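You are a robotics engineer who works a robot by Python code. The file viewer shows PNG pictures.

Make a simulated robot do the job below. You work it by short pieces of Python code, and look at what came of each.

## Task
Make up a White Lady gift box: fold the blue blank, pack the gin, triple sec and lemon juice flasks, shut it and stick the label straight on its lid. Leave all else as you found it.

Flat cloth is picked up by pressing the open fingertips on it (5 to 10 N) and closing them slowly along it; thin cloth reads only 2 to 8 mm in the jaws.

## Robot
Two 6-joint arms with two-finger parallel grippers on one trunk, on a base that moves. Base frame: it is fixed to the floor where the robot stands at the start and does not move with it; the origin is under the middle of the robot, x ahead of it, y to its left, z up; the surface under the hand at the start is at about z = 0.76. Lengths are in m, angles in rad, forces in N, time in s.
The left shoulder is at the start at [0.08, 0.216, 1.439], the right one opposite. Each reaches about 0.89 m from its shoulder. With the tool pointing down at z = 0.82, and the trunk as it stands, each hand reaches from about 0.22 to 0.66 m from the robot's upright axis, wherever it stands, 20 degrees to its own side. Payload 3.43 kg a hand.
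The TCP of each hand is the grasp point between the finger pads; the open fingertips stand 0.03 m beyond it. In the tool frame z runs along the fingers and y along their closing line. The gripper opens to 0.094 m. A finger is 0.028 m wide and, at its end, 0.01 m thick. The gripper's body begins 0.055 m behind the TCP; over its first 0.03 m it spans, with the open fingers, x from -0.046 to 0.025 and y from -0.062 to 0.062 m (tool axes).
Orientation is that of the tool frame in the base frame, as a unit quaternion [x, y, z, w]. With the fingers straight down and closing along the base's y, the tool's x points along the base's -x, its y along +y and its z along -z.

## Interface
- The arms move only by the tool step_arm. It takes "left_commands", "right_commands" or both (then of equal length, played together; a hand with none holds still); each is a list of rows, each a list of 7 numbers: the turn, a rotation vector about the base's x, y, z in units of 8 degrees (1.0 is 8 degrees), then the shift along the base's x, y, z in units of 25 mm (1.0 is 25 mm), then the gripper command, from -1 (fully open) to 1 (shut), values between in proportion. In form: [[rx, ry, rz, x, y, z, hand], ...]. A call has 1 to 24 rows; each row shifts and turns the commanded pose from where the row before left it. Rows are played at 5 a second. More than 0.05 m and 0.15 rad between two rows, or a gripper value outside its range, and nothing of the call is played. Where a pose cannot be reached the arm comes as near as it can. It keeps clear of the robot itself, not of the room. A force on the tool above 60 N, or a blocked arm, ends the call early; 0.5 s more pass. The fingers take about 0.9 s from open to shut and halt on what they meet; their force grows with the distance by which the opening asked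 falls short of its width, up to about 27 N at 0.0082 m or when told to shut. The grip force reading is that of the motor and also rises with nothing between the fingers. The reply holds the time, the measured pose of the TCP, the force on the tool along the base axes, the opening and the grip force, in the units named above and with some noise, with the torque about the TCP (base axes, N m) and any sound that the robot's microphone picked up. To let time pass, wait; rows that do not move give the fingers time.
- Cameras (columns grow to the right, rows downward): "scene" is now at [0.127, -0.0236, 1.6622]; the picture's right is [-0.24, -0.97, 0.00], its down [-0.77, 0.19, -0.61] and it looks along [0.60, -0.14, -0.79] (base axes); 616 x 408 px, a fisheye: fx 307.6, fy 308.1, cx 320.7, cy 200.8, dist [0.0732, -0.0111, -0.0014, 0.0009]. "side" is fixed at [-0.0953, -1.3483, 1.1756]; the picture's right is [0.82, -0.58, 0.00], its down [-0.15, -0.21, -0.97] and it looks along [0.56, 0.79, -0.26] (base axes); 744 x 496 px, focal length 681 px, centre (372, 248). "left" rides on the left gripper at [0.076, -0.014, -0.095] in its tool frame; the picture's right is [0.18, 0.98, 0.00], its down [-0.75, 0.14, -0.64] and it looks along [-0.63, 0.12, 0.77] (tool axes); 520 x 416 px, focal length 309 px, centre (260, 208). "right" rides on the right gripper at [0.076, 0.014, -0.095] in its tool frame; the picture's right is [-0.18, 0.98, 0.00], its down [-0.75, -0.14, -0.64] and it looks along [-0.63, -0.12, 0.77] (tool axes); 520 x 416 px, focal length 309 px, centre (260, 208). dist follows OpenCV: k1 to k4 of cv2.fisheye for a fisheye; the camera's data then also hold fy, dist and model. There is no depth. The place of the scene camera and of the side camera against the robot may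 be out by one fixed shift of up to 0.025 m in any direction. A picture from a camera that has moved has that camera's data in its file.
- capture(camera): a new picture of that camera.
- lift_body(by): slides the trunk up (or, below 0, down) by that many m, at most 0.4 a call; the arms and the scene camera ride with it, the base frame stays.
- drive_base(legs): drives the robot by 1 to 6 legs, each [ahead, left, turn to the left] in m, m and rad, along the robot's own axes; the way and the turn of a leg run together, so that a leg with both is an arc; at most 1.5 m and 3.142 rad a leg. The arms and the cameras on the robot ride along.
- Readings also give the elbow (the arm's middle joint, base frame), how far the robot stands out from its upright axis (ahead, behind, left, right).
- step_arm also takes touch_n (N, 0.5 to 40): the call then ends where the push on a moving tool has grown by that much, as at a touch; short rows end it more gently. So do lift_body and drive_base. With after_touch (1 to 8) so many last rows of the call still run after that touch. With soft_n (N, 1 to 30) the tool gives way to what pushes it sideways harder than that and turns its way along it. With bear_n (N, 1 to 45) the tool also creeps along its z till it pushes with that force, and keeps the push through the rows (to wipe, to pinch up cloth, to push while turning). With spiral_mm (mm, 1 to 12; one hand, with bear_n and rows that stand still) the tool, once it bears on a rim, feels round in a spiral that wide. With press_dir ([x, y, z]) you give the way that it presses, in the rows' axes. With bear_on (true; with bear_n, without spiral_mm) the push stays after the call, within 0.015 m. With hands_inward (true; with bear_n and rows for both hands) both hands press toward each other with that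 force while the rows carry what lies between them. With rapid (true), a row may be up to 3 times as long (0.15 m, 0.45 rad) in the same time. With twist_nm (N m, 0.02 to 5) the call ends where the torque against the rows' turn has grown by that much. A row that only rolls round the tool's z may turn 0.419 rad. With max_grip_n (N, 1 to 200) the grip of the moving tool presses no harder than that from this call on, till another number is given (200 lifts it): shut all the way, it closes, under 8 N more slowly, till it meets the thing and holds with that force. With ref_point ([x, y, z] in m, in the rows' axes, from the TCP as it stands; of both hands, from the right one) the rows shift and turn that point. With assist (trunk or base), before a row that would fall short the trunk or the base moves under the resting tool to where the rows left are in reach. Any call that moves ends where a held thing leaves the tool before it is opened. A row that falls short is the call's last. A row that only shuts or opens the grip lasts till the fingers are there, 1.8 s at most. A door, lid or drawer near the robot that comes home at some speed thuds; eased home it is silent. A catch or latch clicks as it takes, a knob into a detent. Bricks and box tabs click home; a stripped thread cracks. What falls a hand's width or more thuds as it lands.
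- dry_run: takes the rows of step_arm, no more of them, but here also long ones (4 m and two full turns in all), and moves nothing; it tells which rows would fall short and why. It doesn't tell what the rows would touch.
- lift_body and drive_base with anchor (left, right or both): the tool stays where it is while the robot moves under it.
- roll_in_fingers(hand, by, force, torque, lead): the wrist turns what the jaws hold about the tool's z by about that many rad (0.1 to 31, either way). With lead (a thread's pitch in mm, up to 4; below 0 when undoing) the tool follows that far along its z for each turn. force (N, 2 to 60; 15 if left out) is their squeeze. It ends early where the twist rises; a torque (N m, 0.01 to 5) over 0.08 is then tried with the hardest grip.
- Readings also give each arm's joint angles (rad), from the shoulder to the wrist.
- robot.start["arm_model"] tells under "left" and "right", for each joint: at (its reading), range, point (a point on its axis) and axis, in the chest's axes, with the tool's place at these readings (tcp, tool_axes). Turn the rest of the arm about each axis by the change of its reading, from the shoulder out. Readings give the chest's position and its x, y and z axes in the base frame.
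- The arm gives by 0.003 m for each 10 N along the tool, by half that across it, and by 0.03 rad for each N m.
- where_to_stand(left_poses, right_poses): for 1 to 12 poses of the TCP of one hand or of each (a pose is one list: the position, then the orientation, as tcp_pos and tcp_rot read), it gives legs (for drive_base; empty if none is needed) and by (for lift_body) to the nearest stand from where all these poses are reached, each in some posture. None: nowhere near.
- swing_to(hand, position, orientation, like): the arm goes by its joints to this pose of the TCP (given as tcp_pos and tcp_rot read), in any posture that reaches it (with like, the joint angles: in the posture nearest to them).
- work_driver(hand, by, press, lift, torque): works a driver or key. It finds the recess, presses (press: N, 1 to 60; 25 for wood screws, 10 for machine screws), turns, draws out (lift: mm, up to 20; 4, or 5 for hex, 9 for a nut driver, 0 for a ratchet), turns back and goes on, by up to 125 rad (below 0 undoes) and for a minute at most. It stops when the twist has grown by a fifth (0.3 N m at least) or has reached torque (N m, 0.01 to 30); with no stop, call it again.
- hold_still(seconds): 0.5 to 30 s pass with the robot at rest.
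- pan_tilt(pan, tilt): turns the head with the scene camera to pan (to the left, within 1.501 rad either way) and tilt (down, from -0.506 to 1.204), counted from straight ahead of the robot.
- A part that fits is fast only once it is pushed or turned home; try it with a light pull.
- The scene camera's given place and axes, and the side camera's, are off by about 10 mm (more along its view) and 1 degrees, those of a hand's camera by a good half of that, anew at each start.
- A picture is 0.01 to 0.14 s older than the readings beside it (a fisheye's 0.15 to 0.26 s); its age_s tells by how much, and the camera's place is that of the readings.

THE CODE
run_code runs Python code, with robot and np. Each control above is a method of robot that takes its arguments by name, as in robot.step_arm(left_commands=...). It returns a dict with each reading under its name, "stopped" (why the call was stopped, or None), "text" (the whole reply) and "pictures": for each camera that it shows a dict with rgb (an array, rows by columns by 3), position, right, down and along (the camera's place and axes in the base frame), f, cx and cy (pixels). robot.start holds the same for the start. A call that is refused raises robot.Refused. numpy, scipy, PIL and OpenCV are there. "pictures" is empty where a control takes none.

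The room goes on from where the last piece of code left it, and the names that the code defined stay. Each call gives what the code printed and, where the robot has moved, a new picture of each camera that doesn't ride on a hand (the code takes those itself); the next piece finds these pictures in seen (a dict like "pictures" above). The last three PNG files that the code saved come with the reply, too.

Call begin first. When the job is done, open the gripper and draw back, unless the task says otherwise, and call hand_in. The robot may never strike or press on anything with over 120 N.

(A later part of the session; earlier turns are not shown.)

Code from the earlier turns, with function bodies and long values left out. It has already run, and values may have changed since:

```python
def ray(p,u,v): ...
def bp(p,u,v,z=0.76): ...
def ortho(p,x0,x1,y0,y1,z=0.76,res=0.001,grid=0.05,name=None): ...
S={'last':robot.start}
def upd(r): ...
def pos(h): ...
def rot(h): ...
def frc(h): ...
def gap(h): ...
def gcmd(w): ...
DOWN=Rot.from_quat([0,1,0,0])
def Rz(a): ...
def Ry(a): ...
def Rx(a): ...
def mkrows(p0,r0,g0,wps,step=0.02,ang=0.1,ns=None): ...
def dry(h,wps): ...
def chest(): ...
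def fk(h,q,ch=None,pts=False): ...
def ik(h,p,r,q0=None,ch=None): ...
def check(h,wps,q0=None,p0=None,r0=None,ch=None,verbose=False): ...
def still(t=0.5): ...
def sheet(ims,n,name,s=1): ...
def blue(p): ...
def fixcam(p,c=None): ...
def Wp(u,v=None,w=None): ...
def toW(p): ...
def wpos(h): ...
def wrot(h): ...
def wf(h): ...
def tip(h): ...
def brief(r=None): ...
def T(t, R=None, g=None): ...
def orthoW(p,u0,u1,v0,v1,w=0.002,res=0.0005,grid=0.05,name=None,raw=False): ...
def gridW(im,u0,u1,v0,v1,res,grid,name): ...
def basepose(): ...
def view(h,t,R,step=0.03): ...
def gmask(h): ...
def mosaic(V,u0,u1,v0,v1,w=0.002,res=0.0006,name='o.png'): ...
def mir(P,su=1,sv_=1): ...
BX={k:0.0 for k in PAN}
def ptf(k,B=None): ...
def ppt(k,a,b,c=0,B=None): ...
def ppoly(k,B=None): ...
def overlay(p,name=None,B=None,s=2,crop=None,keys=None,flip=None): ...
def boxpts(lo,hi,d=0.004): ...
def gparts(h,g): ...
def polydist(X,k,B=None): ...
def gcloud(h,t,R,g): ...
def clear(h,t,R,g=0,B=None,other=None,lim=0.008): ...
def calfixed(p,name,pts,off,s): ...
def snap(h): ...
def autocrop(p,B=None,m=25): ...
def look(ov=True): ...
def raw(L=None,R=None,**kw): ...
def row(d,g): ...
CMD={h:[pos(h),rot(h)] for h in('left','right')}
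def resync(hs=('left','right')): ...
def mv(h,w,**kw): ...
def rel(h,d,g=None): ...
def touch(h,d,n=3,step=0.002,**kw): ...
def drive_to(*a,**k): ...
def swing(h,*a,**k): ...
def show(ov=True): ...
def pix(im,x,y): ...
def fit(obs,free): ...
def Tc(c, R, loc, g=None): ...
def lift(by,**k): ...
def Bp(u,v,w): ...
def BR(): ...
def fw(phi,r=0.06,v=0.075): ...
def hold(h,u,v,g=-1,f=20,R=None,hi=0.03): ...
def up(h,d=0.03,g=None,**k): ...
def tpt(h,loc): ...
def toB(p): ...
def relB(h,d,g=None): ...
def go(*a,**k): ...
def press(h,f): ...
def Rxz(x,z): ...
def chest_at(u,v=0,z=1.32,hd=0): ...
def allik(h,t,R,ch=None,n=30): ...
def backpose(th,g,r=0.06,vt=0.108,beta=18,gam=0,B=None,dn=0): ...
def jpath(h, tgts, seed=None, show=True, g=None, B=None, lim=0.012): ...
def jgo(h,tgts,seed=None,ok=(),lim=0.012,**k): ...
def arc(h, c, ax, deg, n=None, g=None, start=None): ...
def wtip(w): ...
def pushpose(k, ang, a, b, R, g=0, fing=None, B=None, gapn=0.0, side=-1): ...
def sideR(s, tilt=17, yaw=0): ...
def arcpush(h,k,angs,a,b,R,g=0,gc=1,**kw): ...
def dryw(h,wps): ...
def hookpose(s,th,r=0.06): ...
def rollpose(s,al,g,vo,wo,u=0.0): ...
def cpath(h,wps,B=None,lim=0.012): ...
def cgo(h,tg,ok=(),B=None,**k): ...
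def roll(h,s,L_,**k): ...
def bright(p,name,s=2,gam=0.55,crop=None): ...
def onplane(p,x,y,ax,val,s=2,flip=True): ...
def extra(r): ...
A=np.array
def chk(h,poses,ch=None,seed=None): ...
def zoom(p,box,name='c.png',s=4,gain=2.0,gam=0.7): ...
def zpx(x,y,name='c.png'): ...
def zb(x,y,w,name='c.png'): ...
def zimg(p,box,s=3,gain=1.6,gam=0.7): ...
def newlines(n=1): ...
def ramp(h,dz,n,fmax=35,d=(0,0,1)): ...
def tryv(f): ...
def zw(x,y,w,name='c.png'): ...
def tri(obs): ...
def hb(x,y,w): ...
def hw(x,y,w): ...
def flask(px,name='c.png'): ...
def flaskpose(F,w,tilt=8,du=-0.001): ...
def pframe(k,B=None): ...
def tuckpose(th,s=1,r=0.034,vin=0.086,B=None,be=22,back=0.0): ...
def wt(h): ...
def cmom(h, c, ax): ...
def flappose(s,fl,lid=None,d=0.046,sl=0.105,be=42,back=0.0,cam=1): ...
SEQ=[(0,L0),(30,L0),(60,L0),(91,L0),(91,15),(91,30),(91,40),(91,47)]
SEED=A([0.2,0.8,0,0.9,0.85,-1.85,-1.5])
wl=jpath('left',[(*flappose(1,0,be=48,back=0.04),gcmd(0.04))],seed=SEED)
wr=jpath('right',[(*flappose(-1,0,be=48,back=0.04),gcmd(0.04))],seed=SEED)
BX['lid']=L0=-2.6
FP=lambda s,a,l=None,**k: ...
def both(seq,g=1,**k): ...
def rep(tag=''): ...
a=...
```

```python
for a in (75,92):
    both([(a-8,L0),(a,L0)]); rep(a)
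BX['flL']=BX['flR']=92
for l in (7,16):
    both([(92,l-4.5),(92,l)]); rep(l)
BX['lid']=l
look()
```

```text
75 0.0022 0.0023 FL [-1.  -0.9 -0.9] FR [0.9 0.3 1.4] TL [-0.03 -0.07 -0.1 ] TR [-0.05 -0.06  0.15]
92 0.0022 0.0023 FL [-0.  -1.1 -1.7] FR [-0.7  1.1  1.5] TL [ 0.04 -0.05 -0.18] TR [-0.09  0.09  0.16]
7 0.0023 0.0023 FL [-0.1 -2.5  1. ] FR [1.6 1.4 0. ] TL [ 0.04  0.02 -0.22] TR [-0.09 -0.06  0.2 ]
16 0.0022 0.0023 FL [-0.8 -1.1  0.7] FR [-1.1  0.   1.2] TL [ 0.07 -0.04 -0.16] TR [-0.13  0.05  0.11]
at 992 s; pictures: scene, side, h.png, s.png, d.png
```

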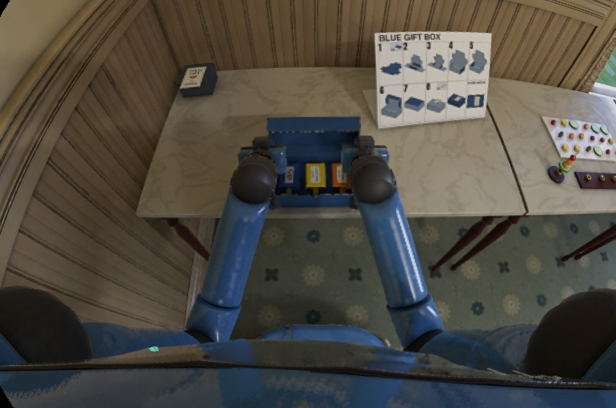

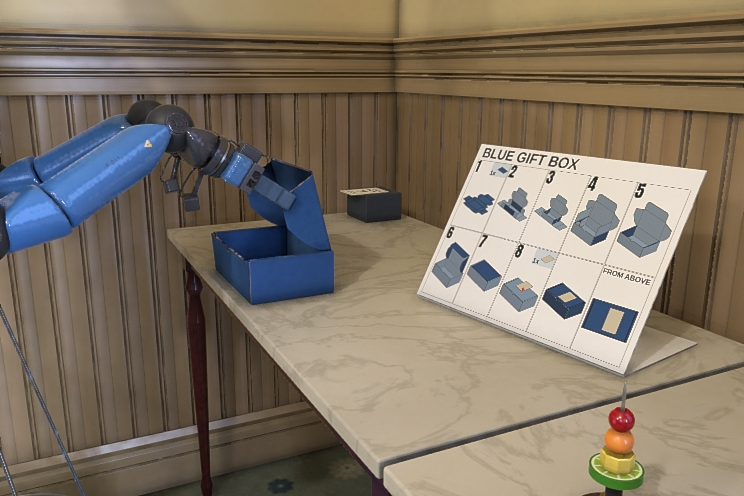

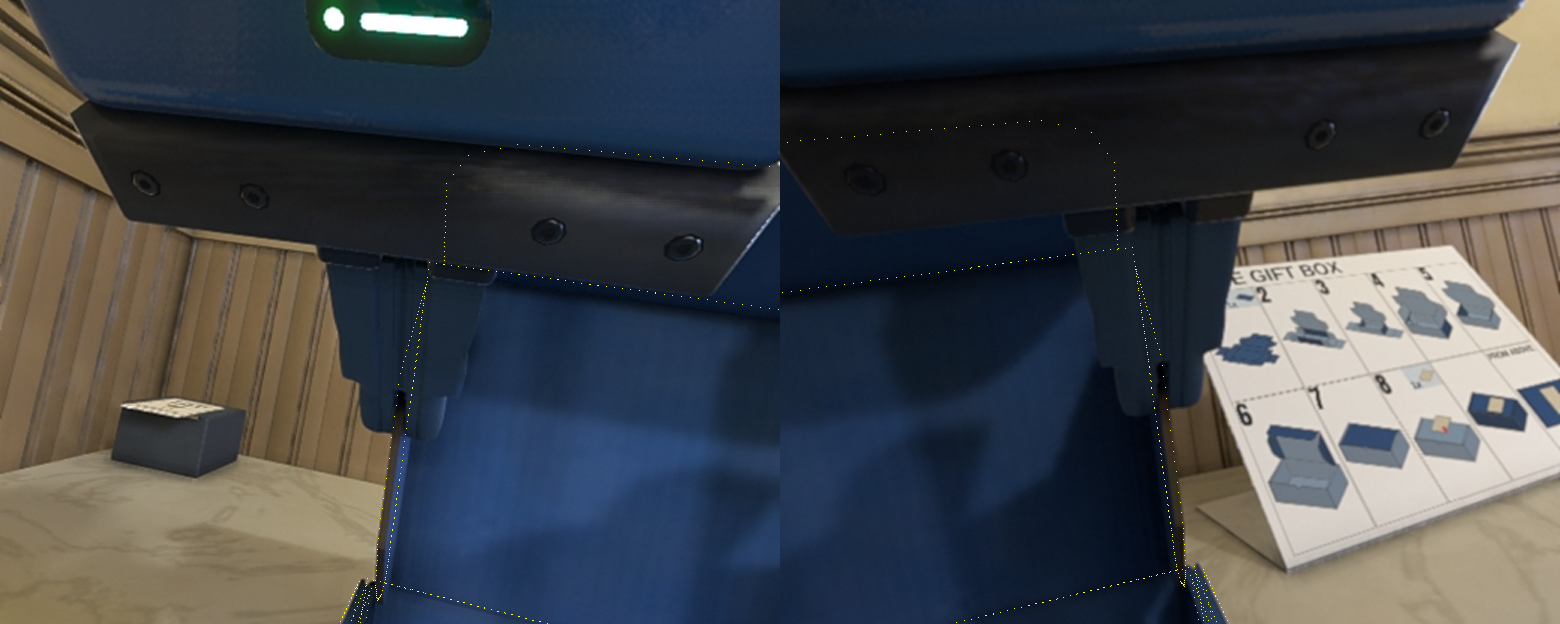

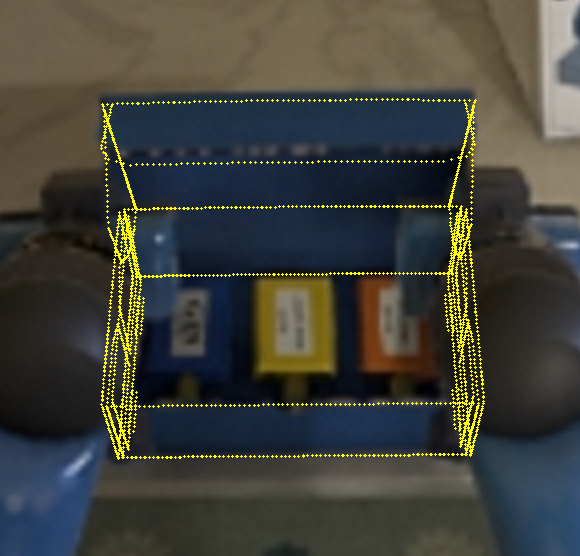

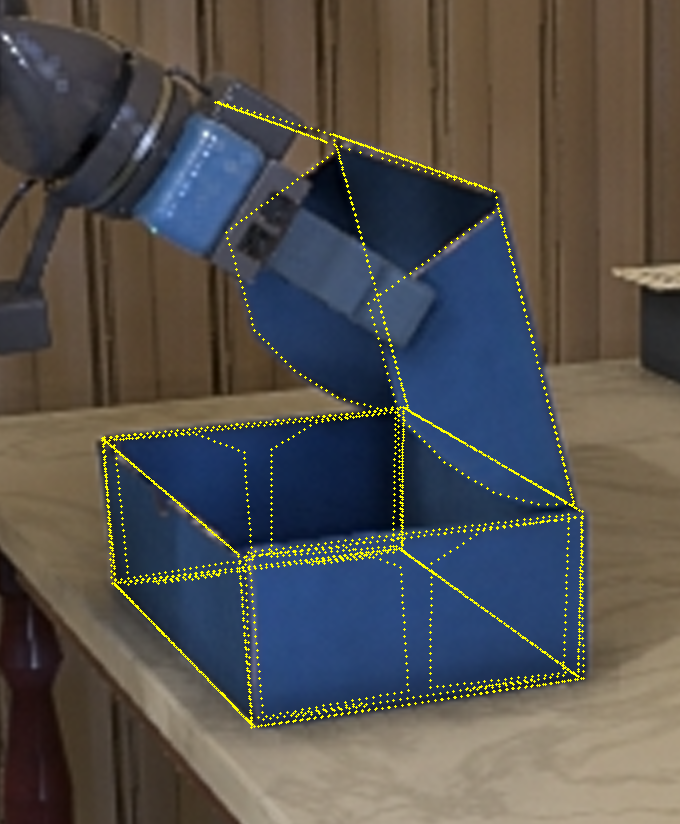

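```python
for l in (23,30,36,42,48):
    both([(92,l-3),(92,l)],ang=0.04); rep(l); BX['lid']=l
    if max(np.linalg.norm(wf('left')),np.linalg.norm(wf('right')))>9: break
print(S['last']['left_joint angles'],S['last']['right_joint angles'])
look()
```

```text
23 0.0022 0.0023 FL [ 0.6 -0.   0.6] FR [-0.4  0.6  2.1] TL [-0.02  0.04 -0.04] TR [-0.05 -0.1   0.05]
30 0.0022 0.0023 FL [ 0.4 -1.5 -0.4] FR [1.5 1.4 4.2] TL [ 0.1  -0.14 -0.14] TR [-0.12 -0.09  0.06]
36 0.0022 0.0023 FL [-0.9 -1.3 -0.6] FR [1.8 2.3 2.9] TL [ 0.1  -0.11 -0.12] TR [-0.12 -0.15  0.15]
42 0.0022 0.0023 FL [-0.  -1.9  3.2] FR [0.6 1.3 0.1] TL [ 0.1   0.03 -0.08] TR [-0.17 -0.3   0.08]
48 0.0023 0.0023 FL [ 1.2 -2.6  0.8] FR [-0.3  2.4  1.9] TL [ 0.18  0.07 -0.17] TR [-0.2  -0.27  0.06]
[-0.459, -0.26, 0.0, 1.749, -1.649, -0.492, 1.705] [-0.45, -0.262, 0.0, 1.749, -1.66, -0.461, 1.712]
at 999 s; pictures: scene, side, h.png, s.png, d.png
```

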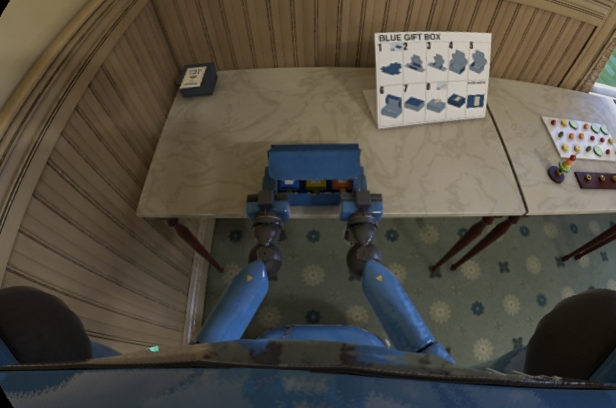

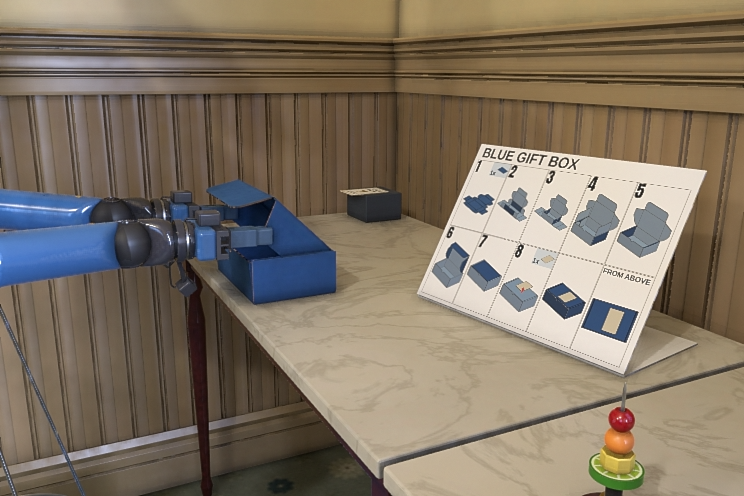

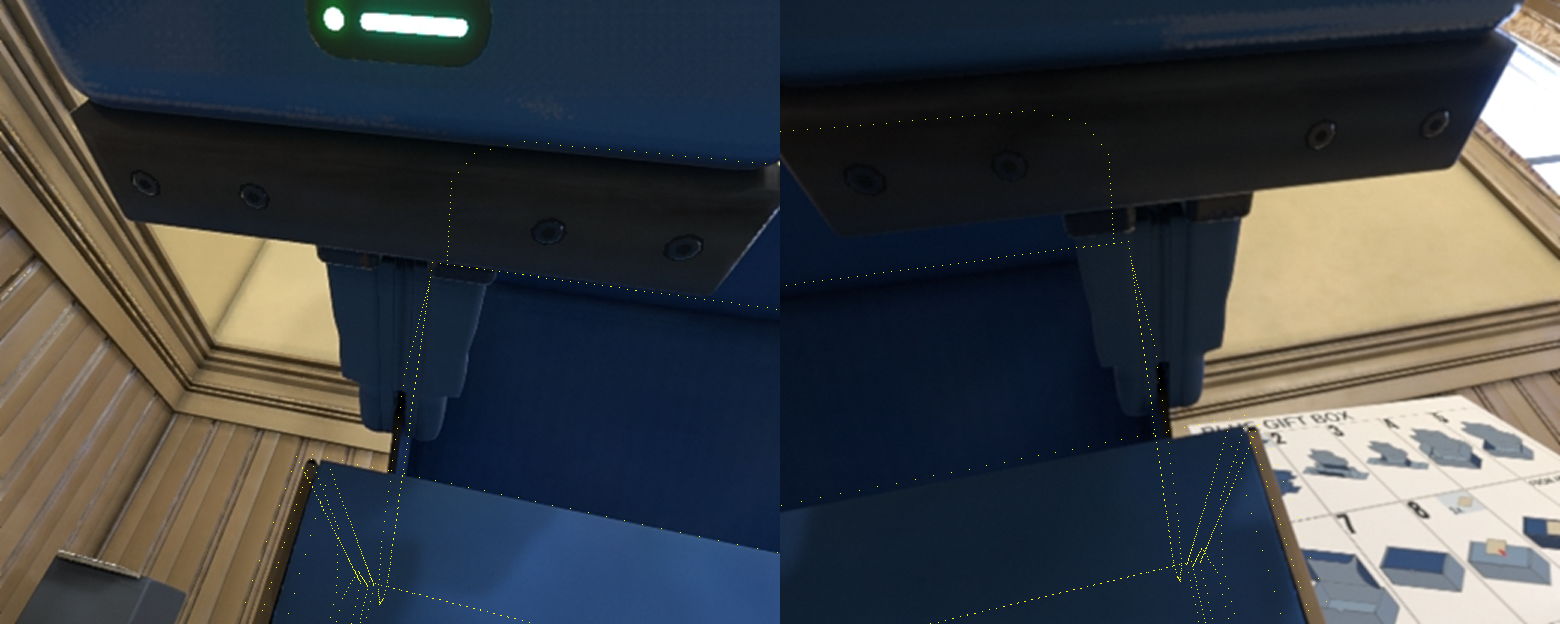

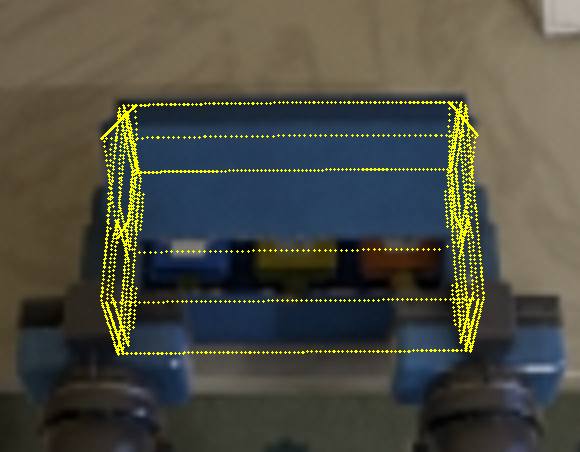

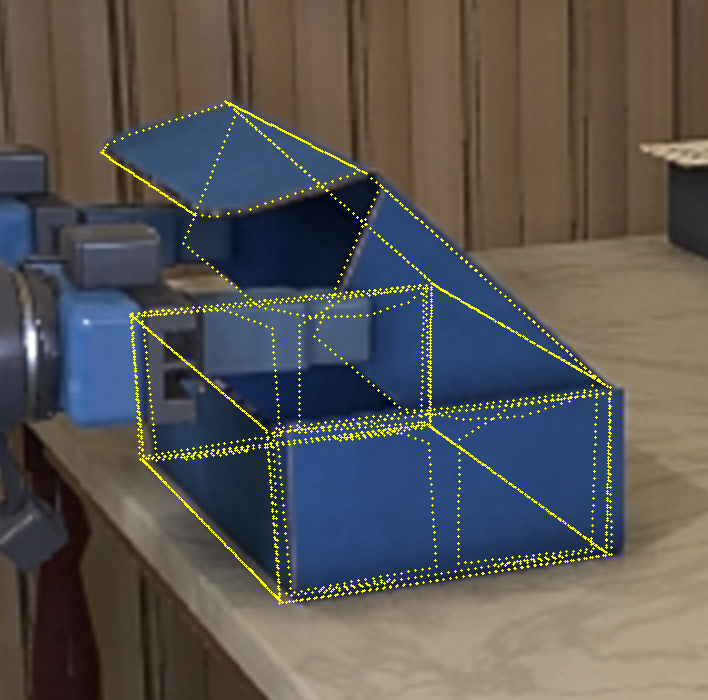

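```python
t,R=FP(-1,92,48)
mv('right',T(t,R,gcmd(0.02)),hold=5,quiet=True); rep()
tb=FP(-1,92,48,back=0.045)[0]
mv('right',T(tb,R,gcmd(0.02)),step=0.008,hold=2,quiet=True,max_grip_n=200); rep()
BX['u']+=0.005; BX['flR']=88
Rv=BR()*Ry(-12)*DOWN
LP=lambda ang,gapn=0,R=None,b=-0.045: pushpose('lid',ang,0.154+0.115,b,Rv if R is None else R,gapn=gapn)
chk('right',[LP(48,0.03),LP(48),LP(62),LP(75),LP(92)],seed=A([-0.2,0.4,0,1.6,0,-1.9,0.2]))
print([clear('right',*LP(a),0,dict(BX,lid=a,tuck=tk),lim=0.02,other=True) for a,tk in ((48,58),(62,100),(92,90))])
look()
```

```text
0.0022 0.0203 FL [ 0.7 -1.3  1.9] FR [ 0.5 -0.5  0.3] TL [ 0.13 -0.06 -0.14] TR [-0.01  0.02  0.  ]
 0.0022 0.0203 FL [ 0.4 -1.5  1.8] FR [ 0.1 -0.6 -0.2] TL [ 0.15 -0.15 -0.12] TR [ 0.03 -0.02 -0.02]
[-0.016 -0.11   0.19 ] [-0.34  0.58  0.    1.6  -0.08 -1.98  0.3 ] 0.0000 wrist v -0.110
[-0.037 -0.11   0.168] [-0.36  0.5   0.    1.66 -0.08 -1.97  0.31] 0.0000 wrist v -0.110
[-0.058 -0.11   0.146] [-0.37  0.43  0.    1.71 -0.08 -1.94  0.33] 0.0000 wrist v -0.111
[-0.071 -0.11   0.121] [-0.38  0.37  0.    1.72 -0.08 -1.89  0.34] 0.0000 wrist v -0.111
[-0.078 -0.11   0.083] [-0.39  0.31  0.    1.68 -0.08 -1.8   0.36] 0.0000 wrist v -0.111
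[['f+-lid 1', 'f+-tuck 16', 'f--lid 1', 'f--tuck 16'], ['f+-lid 2', 'f+-tuck 19', 'f--lid 2', 'f--tuck 19'], ['f+-lid 1', 'f--lid 1']]
at 1002 s; pictures: scene, side, h.png, s.png, d.png
```

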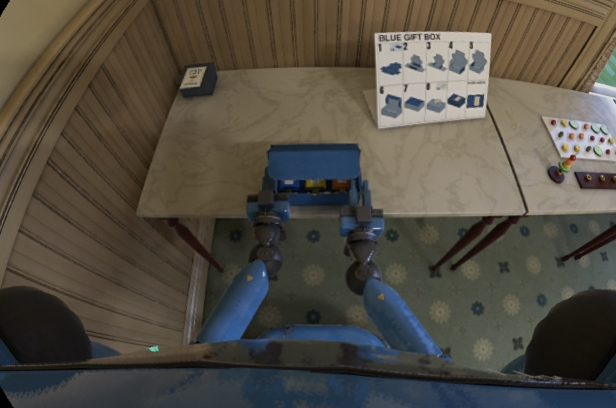

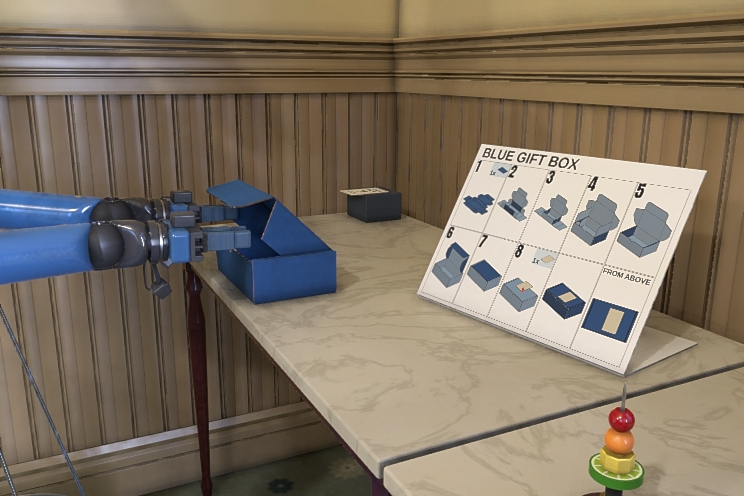

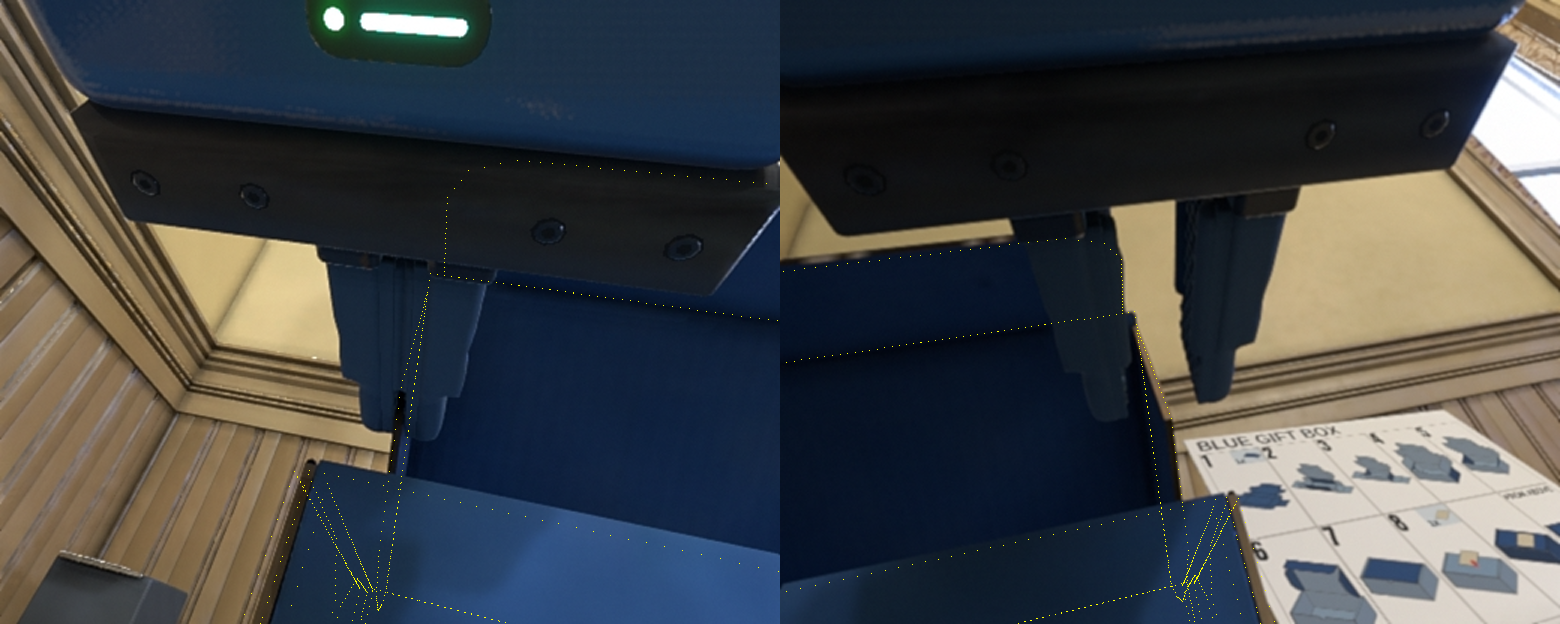

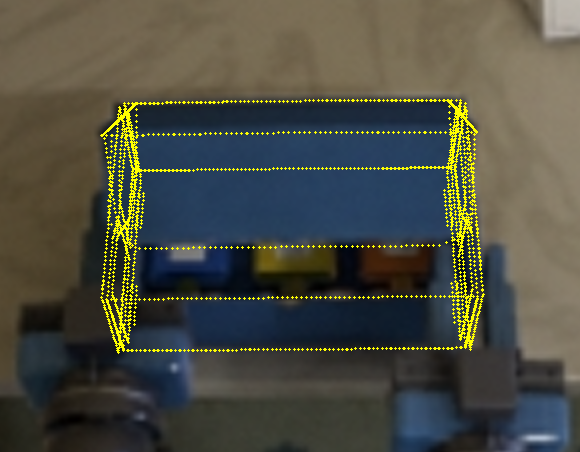

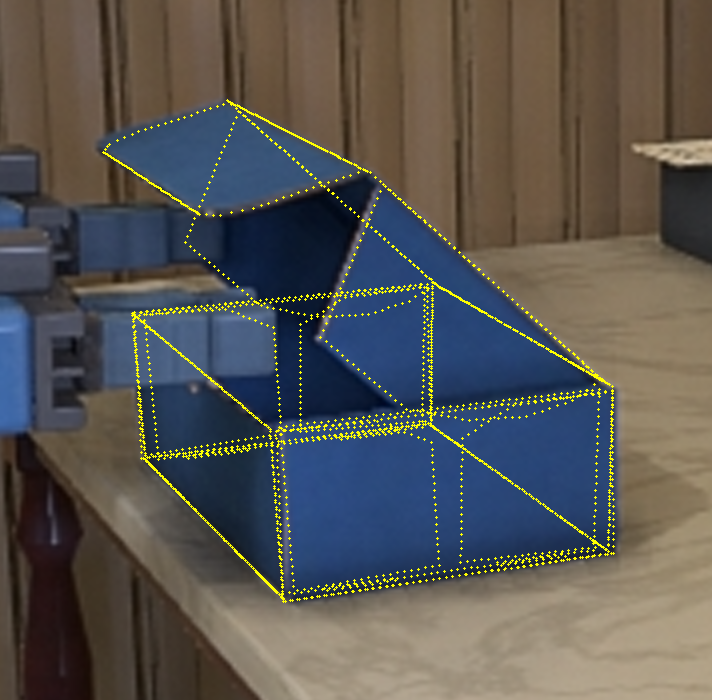

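```python
Rv=BR()*Ry(-16)*DOWN
tg=[(A([-0.10,-0.235,0.135]),Rz(8)*Ry(-78)*DOWN,1),(A([-0.06,-0.27,0.18]),Ry(-45)*DOWN,1),(A([-0.02,-0.24,0.22]),Ry(-20)*DOWN,1),(LP(48,0.035)[0]+A([0,0,0.012]),Ry(-18)*DOWN,1)]
w=jpath('right',tg); print([wtip(x)[0].round(3).tolist() for x in w[::3]])
r=dryw('right',w)
```

```text
jpath right 42 q [-0.36  0.55  0.    1.7  -0.12 -1.95  0.3 ] {'f+-front': 5, 'f+-efR': 5, 'f+-sR': 1, 'f+-spR': 2, 'f+-inR': 8, 'f--sR': 11, 'f--spR': 12}
[[-0.118, -0.181, 0.112], [-0.115, -0.199, 0.091], [-0.114, -0.208, 0.08], [-0.112, -0.213, 0.081], [-0.108, -0.217, 0.093], [-0.103, -0.226, 0.116], [-0.09, -0.232, 0.136], [-0.068, -0.233, 0.144], [-0.057, -0.244, 0.155], [-0.057, -0.263, 0.173], [-0.04, -0.26, 0.182], [-0.023, -0.245, 0.206], [-0.014, -0.204, 0.216], [-0.011, -0.148, 0.21]]
dry right every row is in reach
at 1002 s; pictures: scene, side
```

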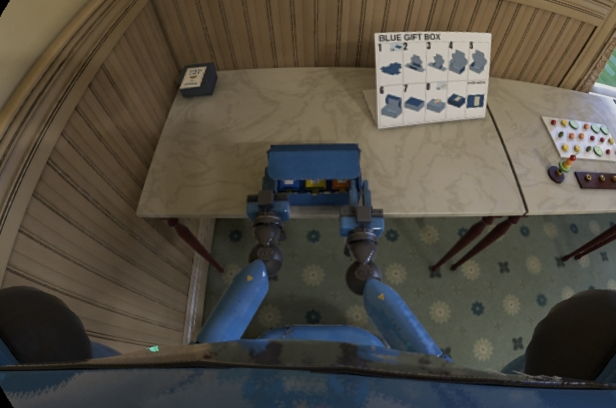

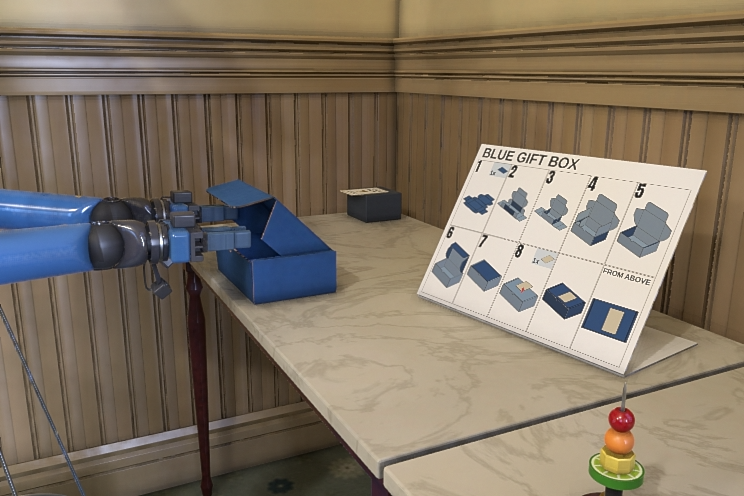

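```python
tg=[(A([-0.11,-0.205,0.125]),Ry(-80)*DOWN,1),(A([-0.09,-0.24,0.14]),Ry(-65)*DOWN,1),(A([-0.06,-0.27,0.18]),Ry(-45)*DOWN,1),(A([-0.02,-0.24,0.22]),Ry(-22)*DOWN,1),(LP(48,0.035)[0]+A([0,0,0.012]),Ry(-18)*DOWN,1)]
chk('right',[x[:2] for x in tg])
cgo('right',tg[:2],step=0.006,ang=0.04)
cgo('right',tg[2:],step=0.018,ang=0.1,hold=2)
rep(); print(toB(tip('right')))
look()
```

```text
[-0.11  -0.205  0.125] [-0.36 -0.38  0.    1.96 -1.09 -0.41  1.12] 0.0000 wrist v -0.205
[-0.09 -0.24  0.14] [-0.17 -0.3   0.    2.13 -0.24 -0.72  0.26] 0.0000 wrist v -0.240
[-0.06 -0.27  0.18] [-0.04  0.01  0.    2.19 -0.03 -1.42  0.03] 0.0000 wrist v -0.270
[-0.02 -0.24  0.22] [-0.1   0.44  0.    1.91 -0.04 -1.98  0.07] 0.0000 wrist v -0.240
[-0.012 -0.11   0.206] [-0.36  0.55  0.    1.7  -0.12 -1.95  0.3 ] 0.0000 wrist v -0.110
cpath right {}
cpath right {}
 0.0022 0.0001 FL [ 0.4 -1.   1.3] FR [ 0.4  0.1 -0.9] TL [ 0.12 -0.15 -0.07] TR [ 0.02 -0.01  0.02]
[ 0.0284 -0.0452  0.206 ]
at 1010 s; pictures: scene, side, h.png, s.png, d.png
```

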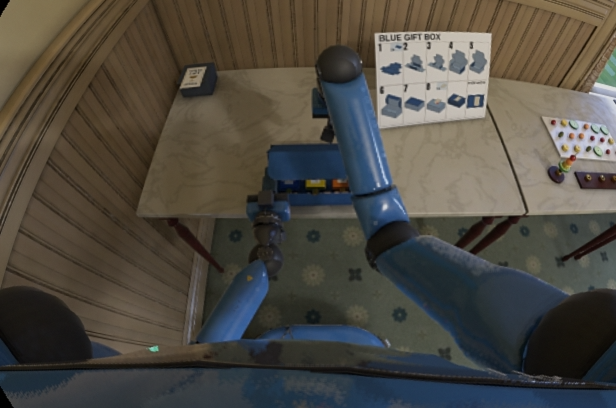

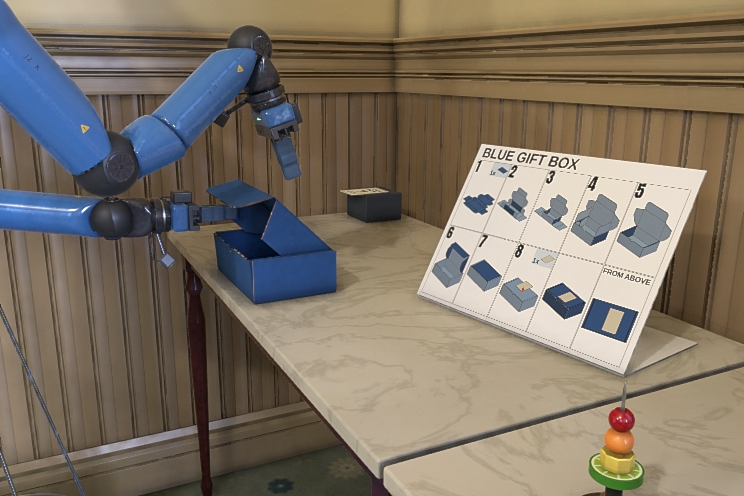

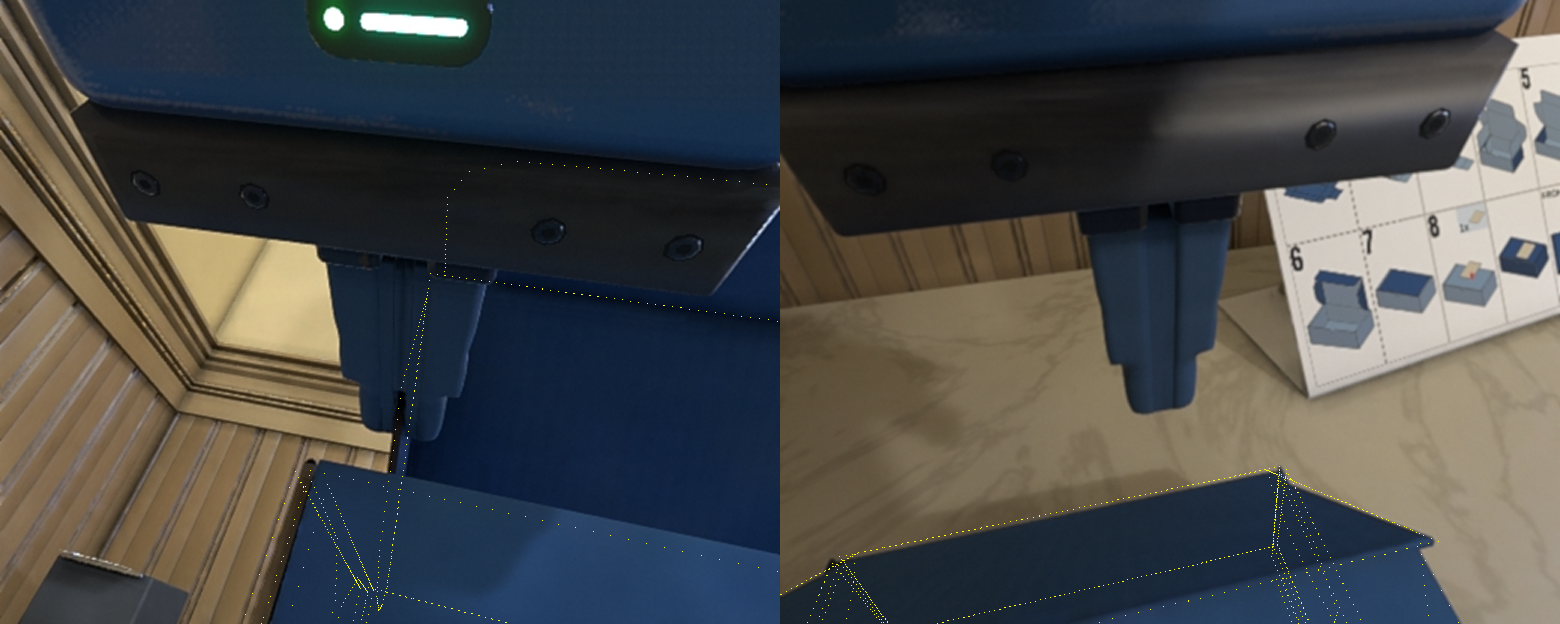

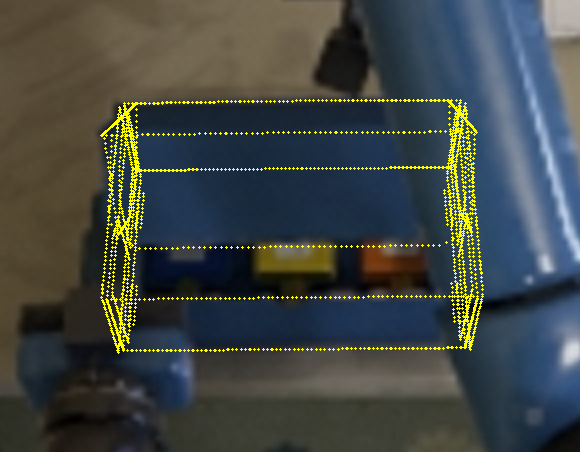

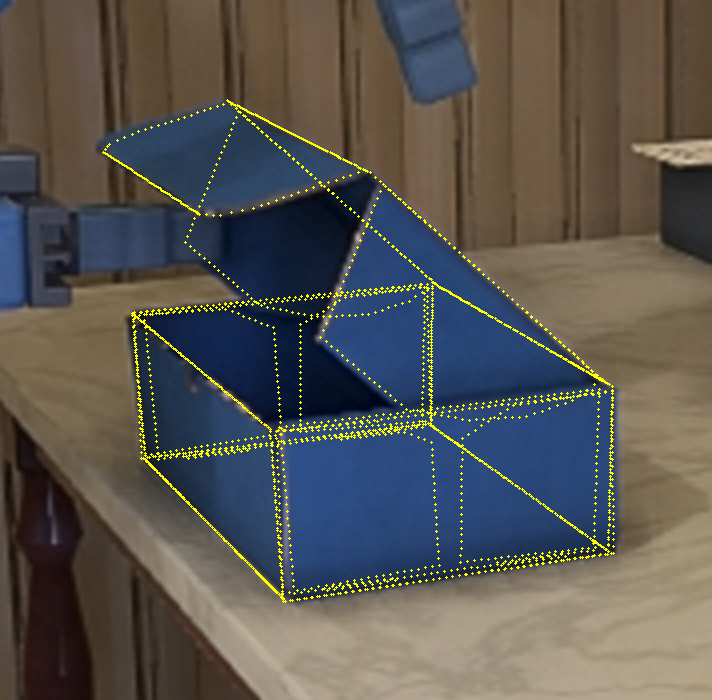

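```python
Rv=BR()*Ry(-15)*Rz(90)*DOWN
LP=lambda ang,gapn=0,b=-0.005,a=0.118: pushpose('lid',ang,0.154+a,b,Rv,gapn=gapn)
chk('right',[LP(48,0.025),LP(48),LP(62),LP(92)])
Ru=BR()*Ry(-70)*DOWN
TP=lambda tk,lid,gapn=0,r=0.05,b=0.008: pushpose('tuck',tk,0.304+r,b,Ru,B=dict(BX,lid=lid),gapn=gapn)
SQ=[(58,48),(70,49),(82,51),(92,54),(100,57),(103,60),(103,63)]
for tk,l in SQ:
    B=dict(BX,lid=l,tuck=tk); print(tk,l,toB(ppt('tuck',0.374,0,-0.0015,B)).round(4),clear('left',*TP(tk,l),0,B,other=(*LP(l),0),lim=0.012))
chk('left',[TP(58,48,0.02)]+[TP(*x) for x in SQ[::2]])
cgo('right',[(LP(48,0.025)[0]+A([0,0,0.005]),Rv,1)],step=0.015,ang=0.14)
mv('right',T(*LP(48,0.006),1),step=0.006,hold=1,quiet=True); mv('right',T(*LP(48,0.001),1),step=0.002,hold=3,quiet=True); rep()
t,R=wtip(CMD['left'])
mv('left',T(t,R,gcmd(0.02)),hold=5,quiet=True); rep()
mv('left',T(t-R.apply([0,0,0.04]),R,gcmd(0.02)),step=0.008,hold=3,quiet=True,max_grip_n=200); rep()
BX['flL']=88
look()
```

```text
[-0.024 -0.07   0.186] [-0.43  0.56  0.    1.61 -0.11 -1.93 -1.2 ] 0.0000 wrist v -0.070
[-0.042 -0.07   0.168] [-0.45  0.5   0.    1.66 -0.12 -1.92 -1.19] 0.0000 wrist v -0.071
[-0.062 -0.07   0.145] [-0.46  0.43  0.    1.7  -0.12 -1.89 -1.17] 0.0000 wrist v -0.071
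[-0.082 -0.07   0.083] [-0.48  0.32  0.    1.66 -0.12 -1.74 -1.13] 0.0000 wrist v -0.071
58 48 [-0.097   0.      0.1677] ['f+-tuck 1', 'f--tuck 1', 'OTHER 33']
70 49 [-0.0935  0.      0.1508] ['f+-tuck 1', 'f--tuck 1']
82 51 [-0.0878  0.      0.1326] ['f+-tuck 1', 'f--tuck 1']
92 54 [-0.0814 -0.      0.1156] ['f+-tuck 1', 'f--tuck 1']
100 57 [-0.0746 -0.      0.1022] ['f+-tuck 1', 'f--tuck 1']
103 60 [-0.0722 -0.      0.0927] ['f+-tuck 2', 'f--tuck 2']
103 63 [-0.0727  0.      0.0848] ['f+-tuck 1', 'f--tuck 1']
[-0.128 -0.058  0.203] [-0.82 -0.15  0.    2.15 -0.88 -1.11  0.84] 0.0000 wrist v -0.060
[-0.123 -0.058  0.184] [-0.8  -0.16  0.    2.09 -0.89 -1.07  0.89] 0.0000 wrist v -0.060
[-0.12  -0.058  0.151] [-0.8  -0.17  0.    2.   -0.94 -0.99  0.98] 0.0000 wrist v -0.060
[-0.11  -0.058  0.121] [-0.77 -0.16  0.    1.89 -0.98 -0.92  1.06] 0.0000 wrist v -0.060
[-0.111 -0.058  0.104] [-0.77 -0.16  0.    1.84 -1.01 -0.9   1.12] 0.0000 wrist v -0.060
cpath right {}
 0.0022 0.0001 FL [ 0.3 -1.7  2.5] FR [0.  0.  0.6] TL [ 0.12 -0.04 -0.1 ] TR [ 0.02 -0.06  0.  ]
 0.02 0.0001 FL [ 0.9 -0.4  0. ] FR [ 0.8 -0.7  0.3] TL [-0.02 -0.02 -0.02] TR [ 0.   -0.01  0.  ]
 0.02 0.0001 FL [-0.2  0.7  0. ] FR [-0.   0.2  1.4] TL [-0.    0.01  0.  ] TR [-0.02  0.01  0.05]
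at 1019 s; pictures: scene, side, h.png, s.png, d.png
```

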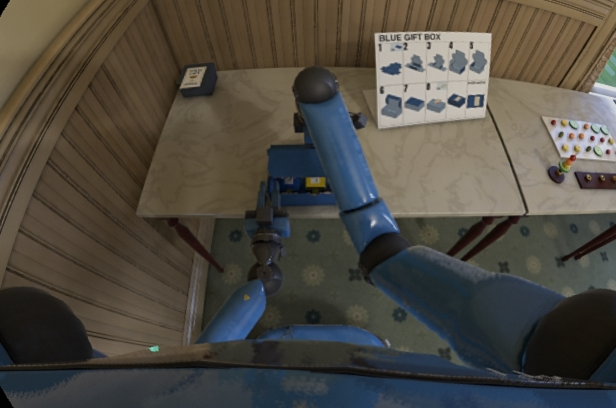

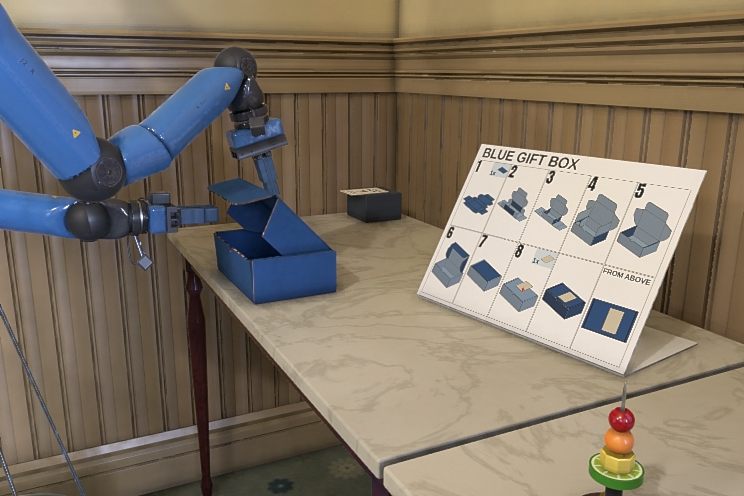

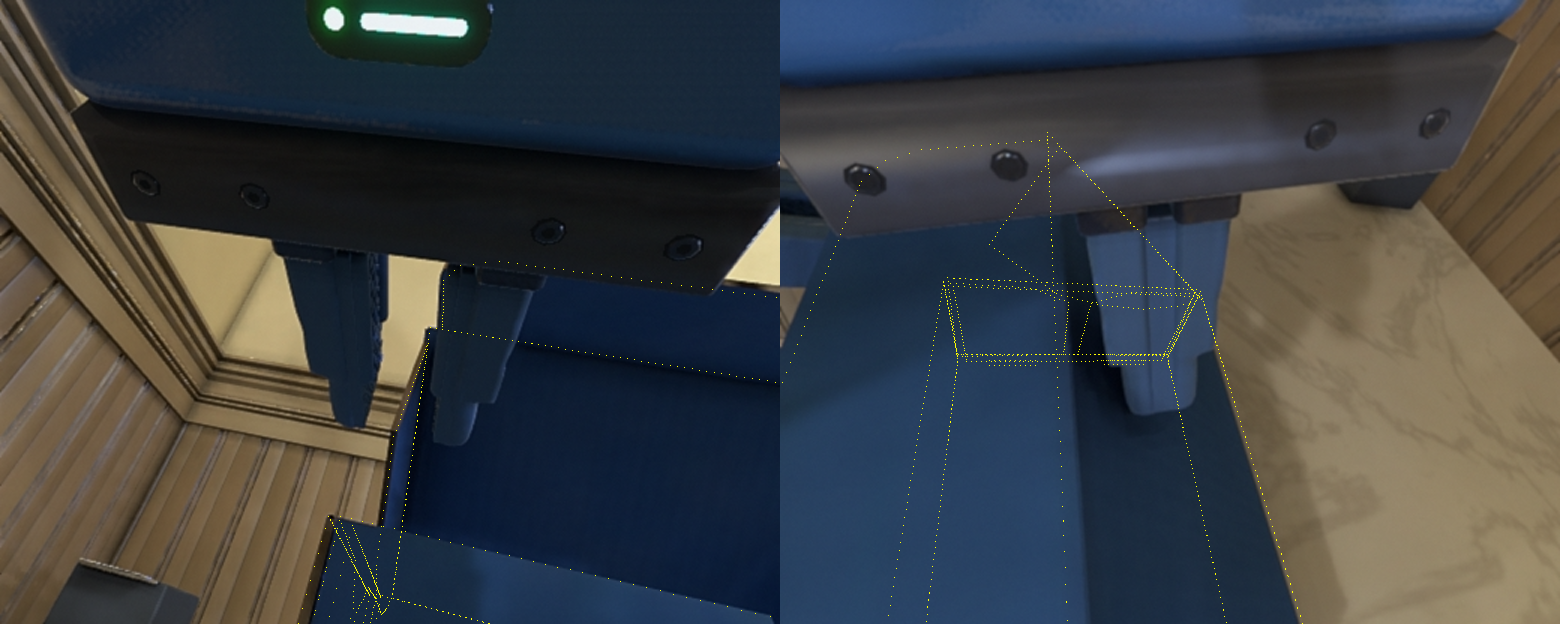

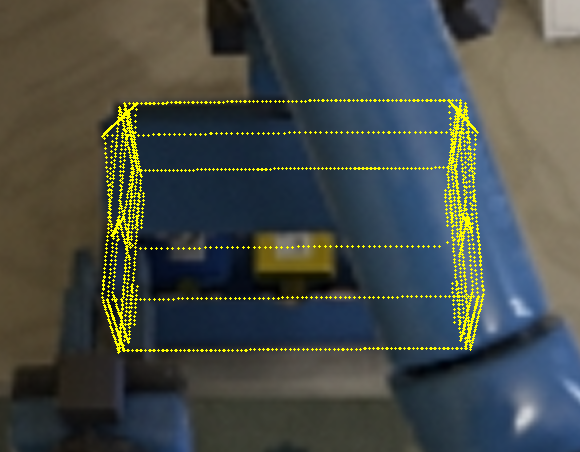

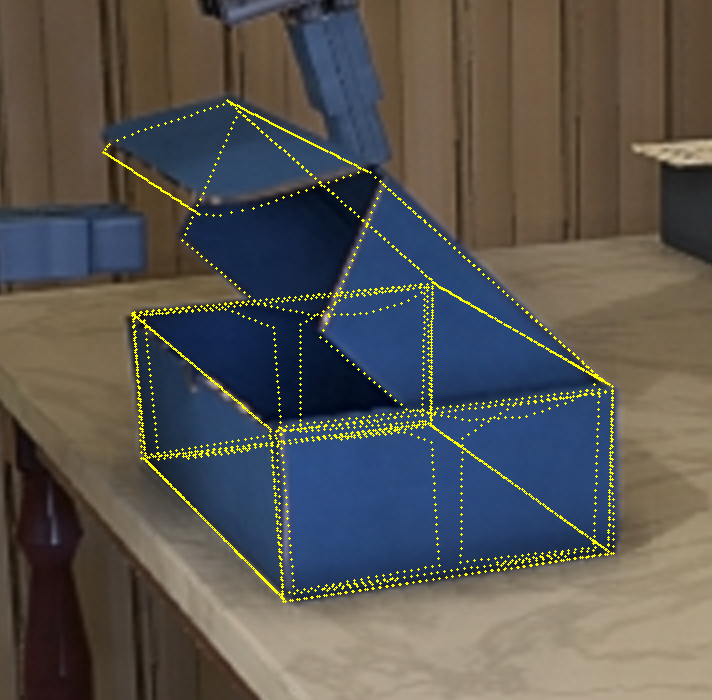

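```python
BX['lid']=46; BX['tuck']=56
tg=[(A([-0.12,0.085,0.128]),Ry(-80)*DOWN,1),(A([-0.125,0.10,0.15]),Ry(-72)*DOWN,1),(A([-0.135,0.085,0.21]),Ru,1),(TP(56,46,0.015)[0]+A([-0.008,0,0]),Ru,1)]
chk('left',[x[:2] for x in tg])
r=dryw('left',[T(*x) for x in tg])
cgo('left',tg[:2],step=0.006,ang=0.04)
cgo('left',tg[2:],step=0.014,hold=2)
rep()
look()
```

```text
[-0.12   0.085  0.128] [-0.32 -0.42  0.    1.99 -1.05 -0.36  1.07] 0.0000 wrist v 0.085
[-0.125  0.1    0.15 ] [-0.24 -0.43  0.    2.17 -0.46 -0.54  0.48] 0.0000 wrist v 0.100
[-0.135  0.085  0.21 ] [-0.34 -0.4   0.    2.37 -0.45 -0.82  0.44] 0.0000 wrist v 0.083
[-0.13  -0.058  0.206] [-0.82 -0.15  0.    2.16 -0.88 -1.13  0.84] 0.0000 wrist v -0.060
dry left left hand would fall short: row 4 (row 4: the arm would meet the other arm; short by 0.007 m and 0.0 rad; the last pose is in reach with the trunk moved by 0.05 m; with assist the robot looks for a place from which the rows are in reach)
cpath left {}
cpath left {'OTHER': 15}
  >> left hand out of reach, approached as far as the arm can: row 16 (row 16: the arm would meet the other arm; short by 0.006 m and 0.0 rad)
Traceback (most recent call last):
  File "code70", line 16, in cgo
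    k.setdefault('quiet',True); return mv(h,wps,**k)
                                       ~~^^^^^^^^^^^
  File "code20", line 29, in mv
    def mv(h,w,**kw): return go(**{h[0].upper():w},**kw)
                             ~~^^^^^^^^^^^^^^^^^^^^^^^^^
  File "code34", line 4, in go
    try: r=_go3(*a,**k)
           ~~~~^^^^^^^^
  File "code23", line 12, in go
    if r['bad'] and 'touch_n' not in k and 'twist_nm' not in k and not k.get('bear_n'): raise RuntimeError('move ended early')
                                                                                        ^^^^^^^^^^^^^^^^^^^^^^^^^^^^^^^^^^^^^^
RuntimeError: move ended early
at 1026 s; pictures: scene, side
```

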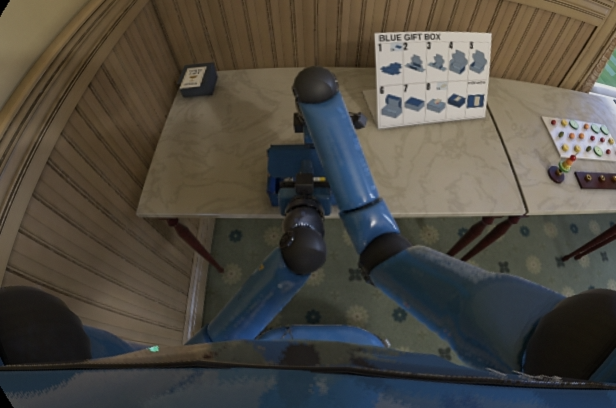

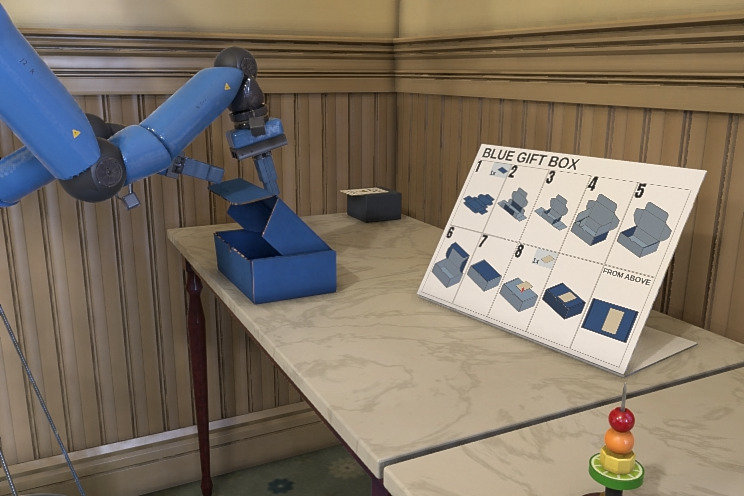

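```python
print(toB(tip('left')),wf('left'),wf('right'))
Ru=BR()*Rz(-18)*Ry(-70)*DOWN
TP=lambda tk,lid,gapn=0,r=0.05,b=0.012: pushpose('tuck',tk,0.304+r,b,Ru,B=dict(BX,lid=lid),gapn=gapn)
hov=(TP(56,46,0.015)[0]+A([-0.008,0,0]),Ru,1)
r=dryw('left',[T(*hov)]+[T(*TP(*x),1) for x in [(58,46),(70,46),(82,47),(92,49),(100,52)]])
cgo('left',[hov],step=0.01,ang=0.06,hold=2)
rep()
look()
```

```text
[-0.0875  0.0158  0.2066] [-0.1042 -0.6238 -0.4   ] [2.0433 0.5243 0.6   ]
dry left every row is in reach
cpath left {'OTHER': 14}
Traceback (most recent call last):
  File "code164", line 6, in <module>
    cgo('left',[hov],step=0.01,ang=0.06,hold=2)
    ~~~^^^^^^^^^^^^^^^^^^^^^^^^^^^^^^^^^^^^^^^^
  File "code70", line 15, in cgo
    if bad: raise RuntimeError('too close %s'%bad)
            ^^^^^^^^^^^^^^^^^^^^^^^^^^^^^^^^^^^^^^
RuntimeError: too close {'OTHER': 14}
at 1026 s; pictures: scene, side
```

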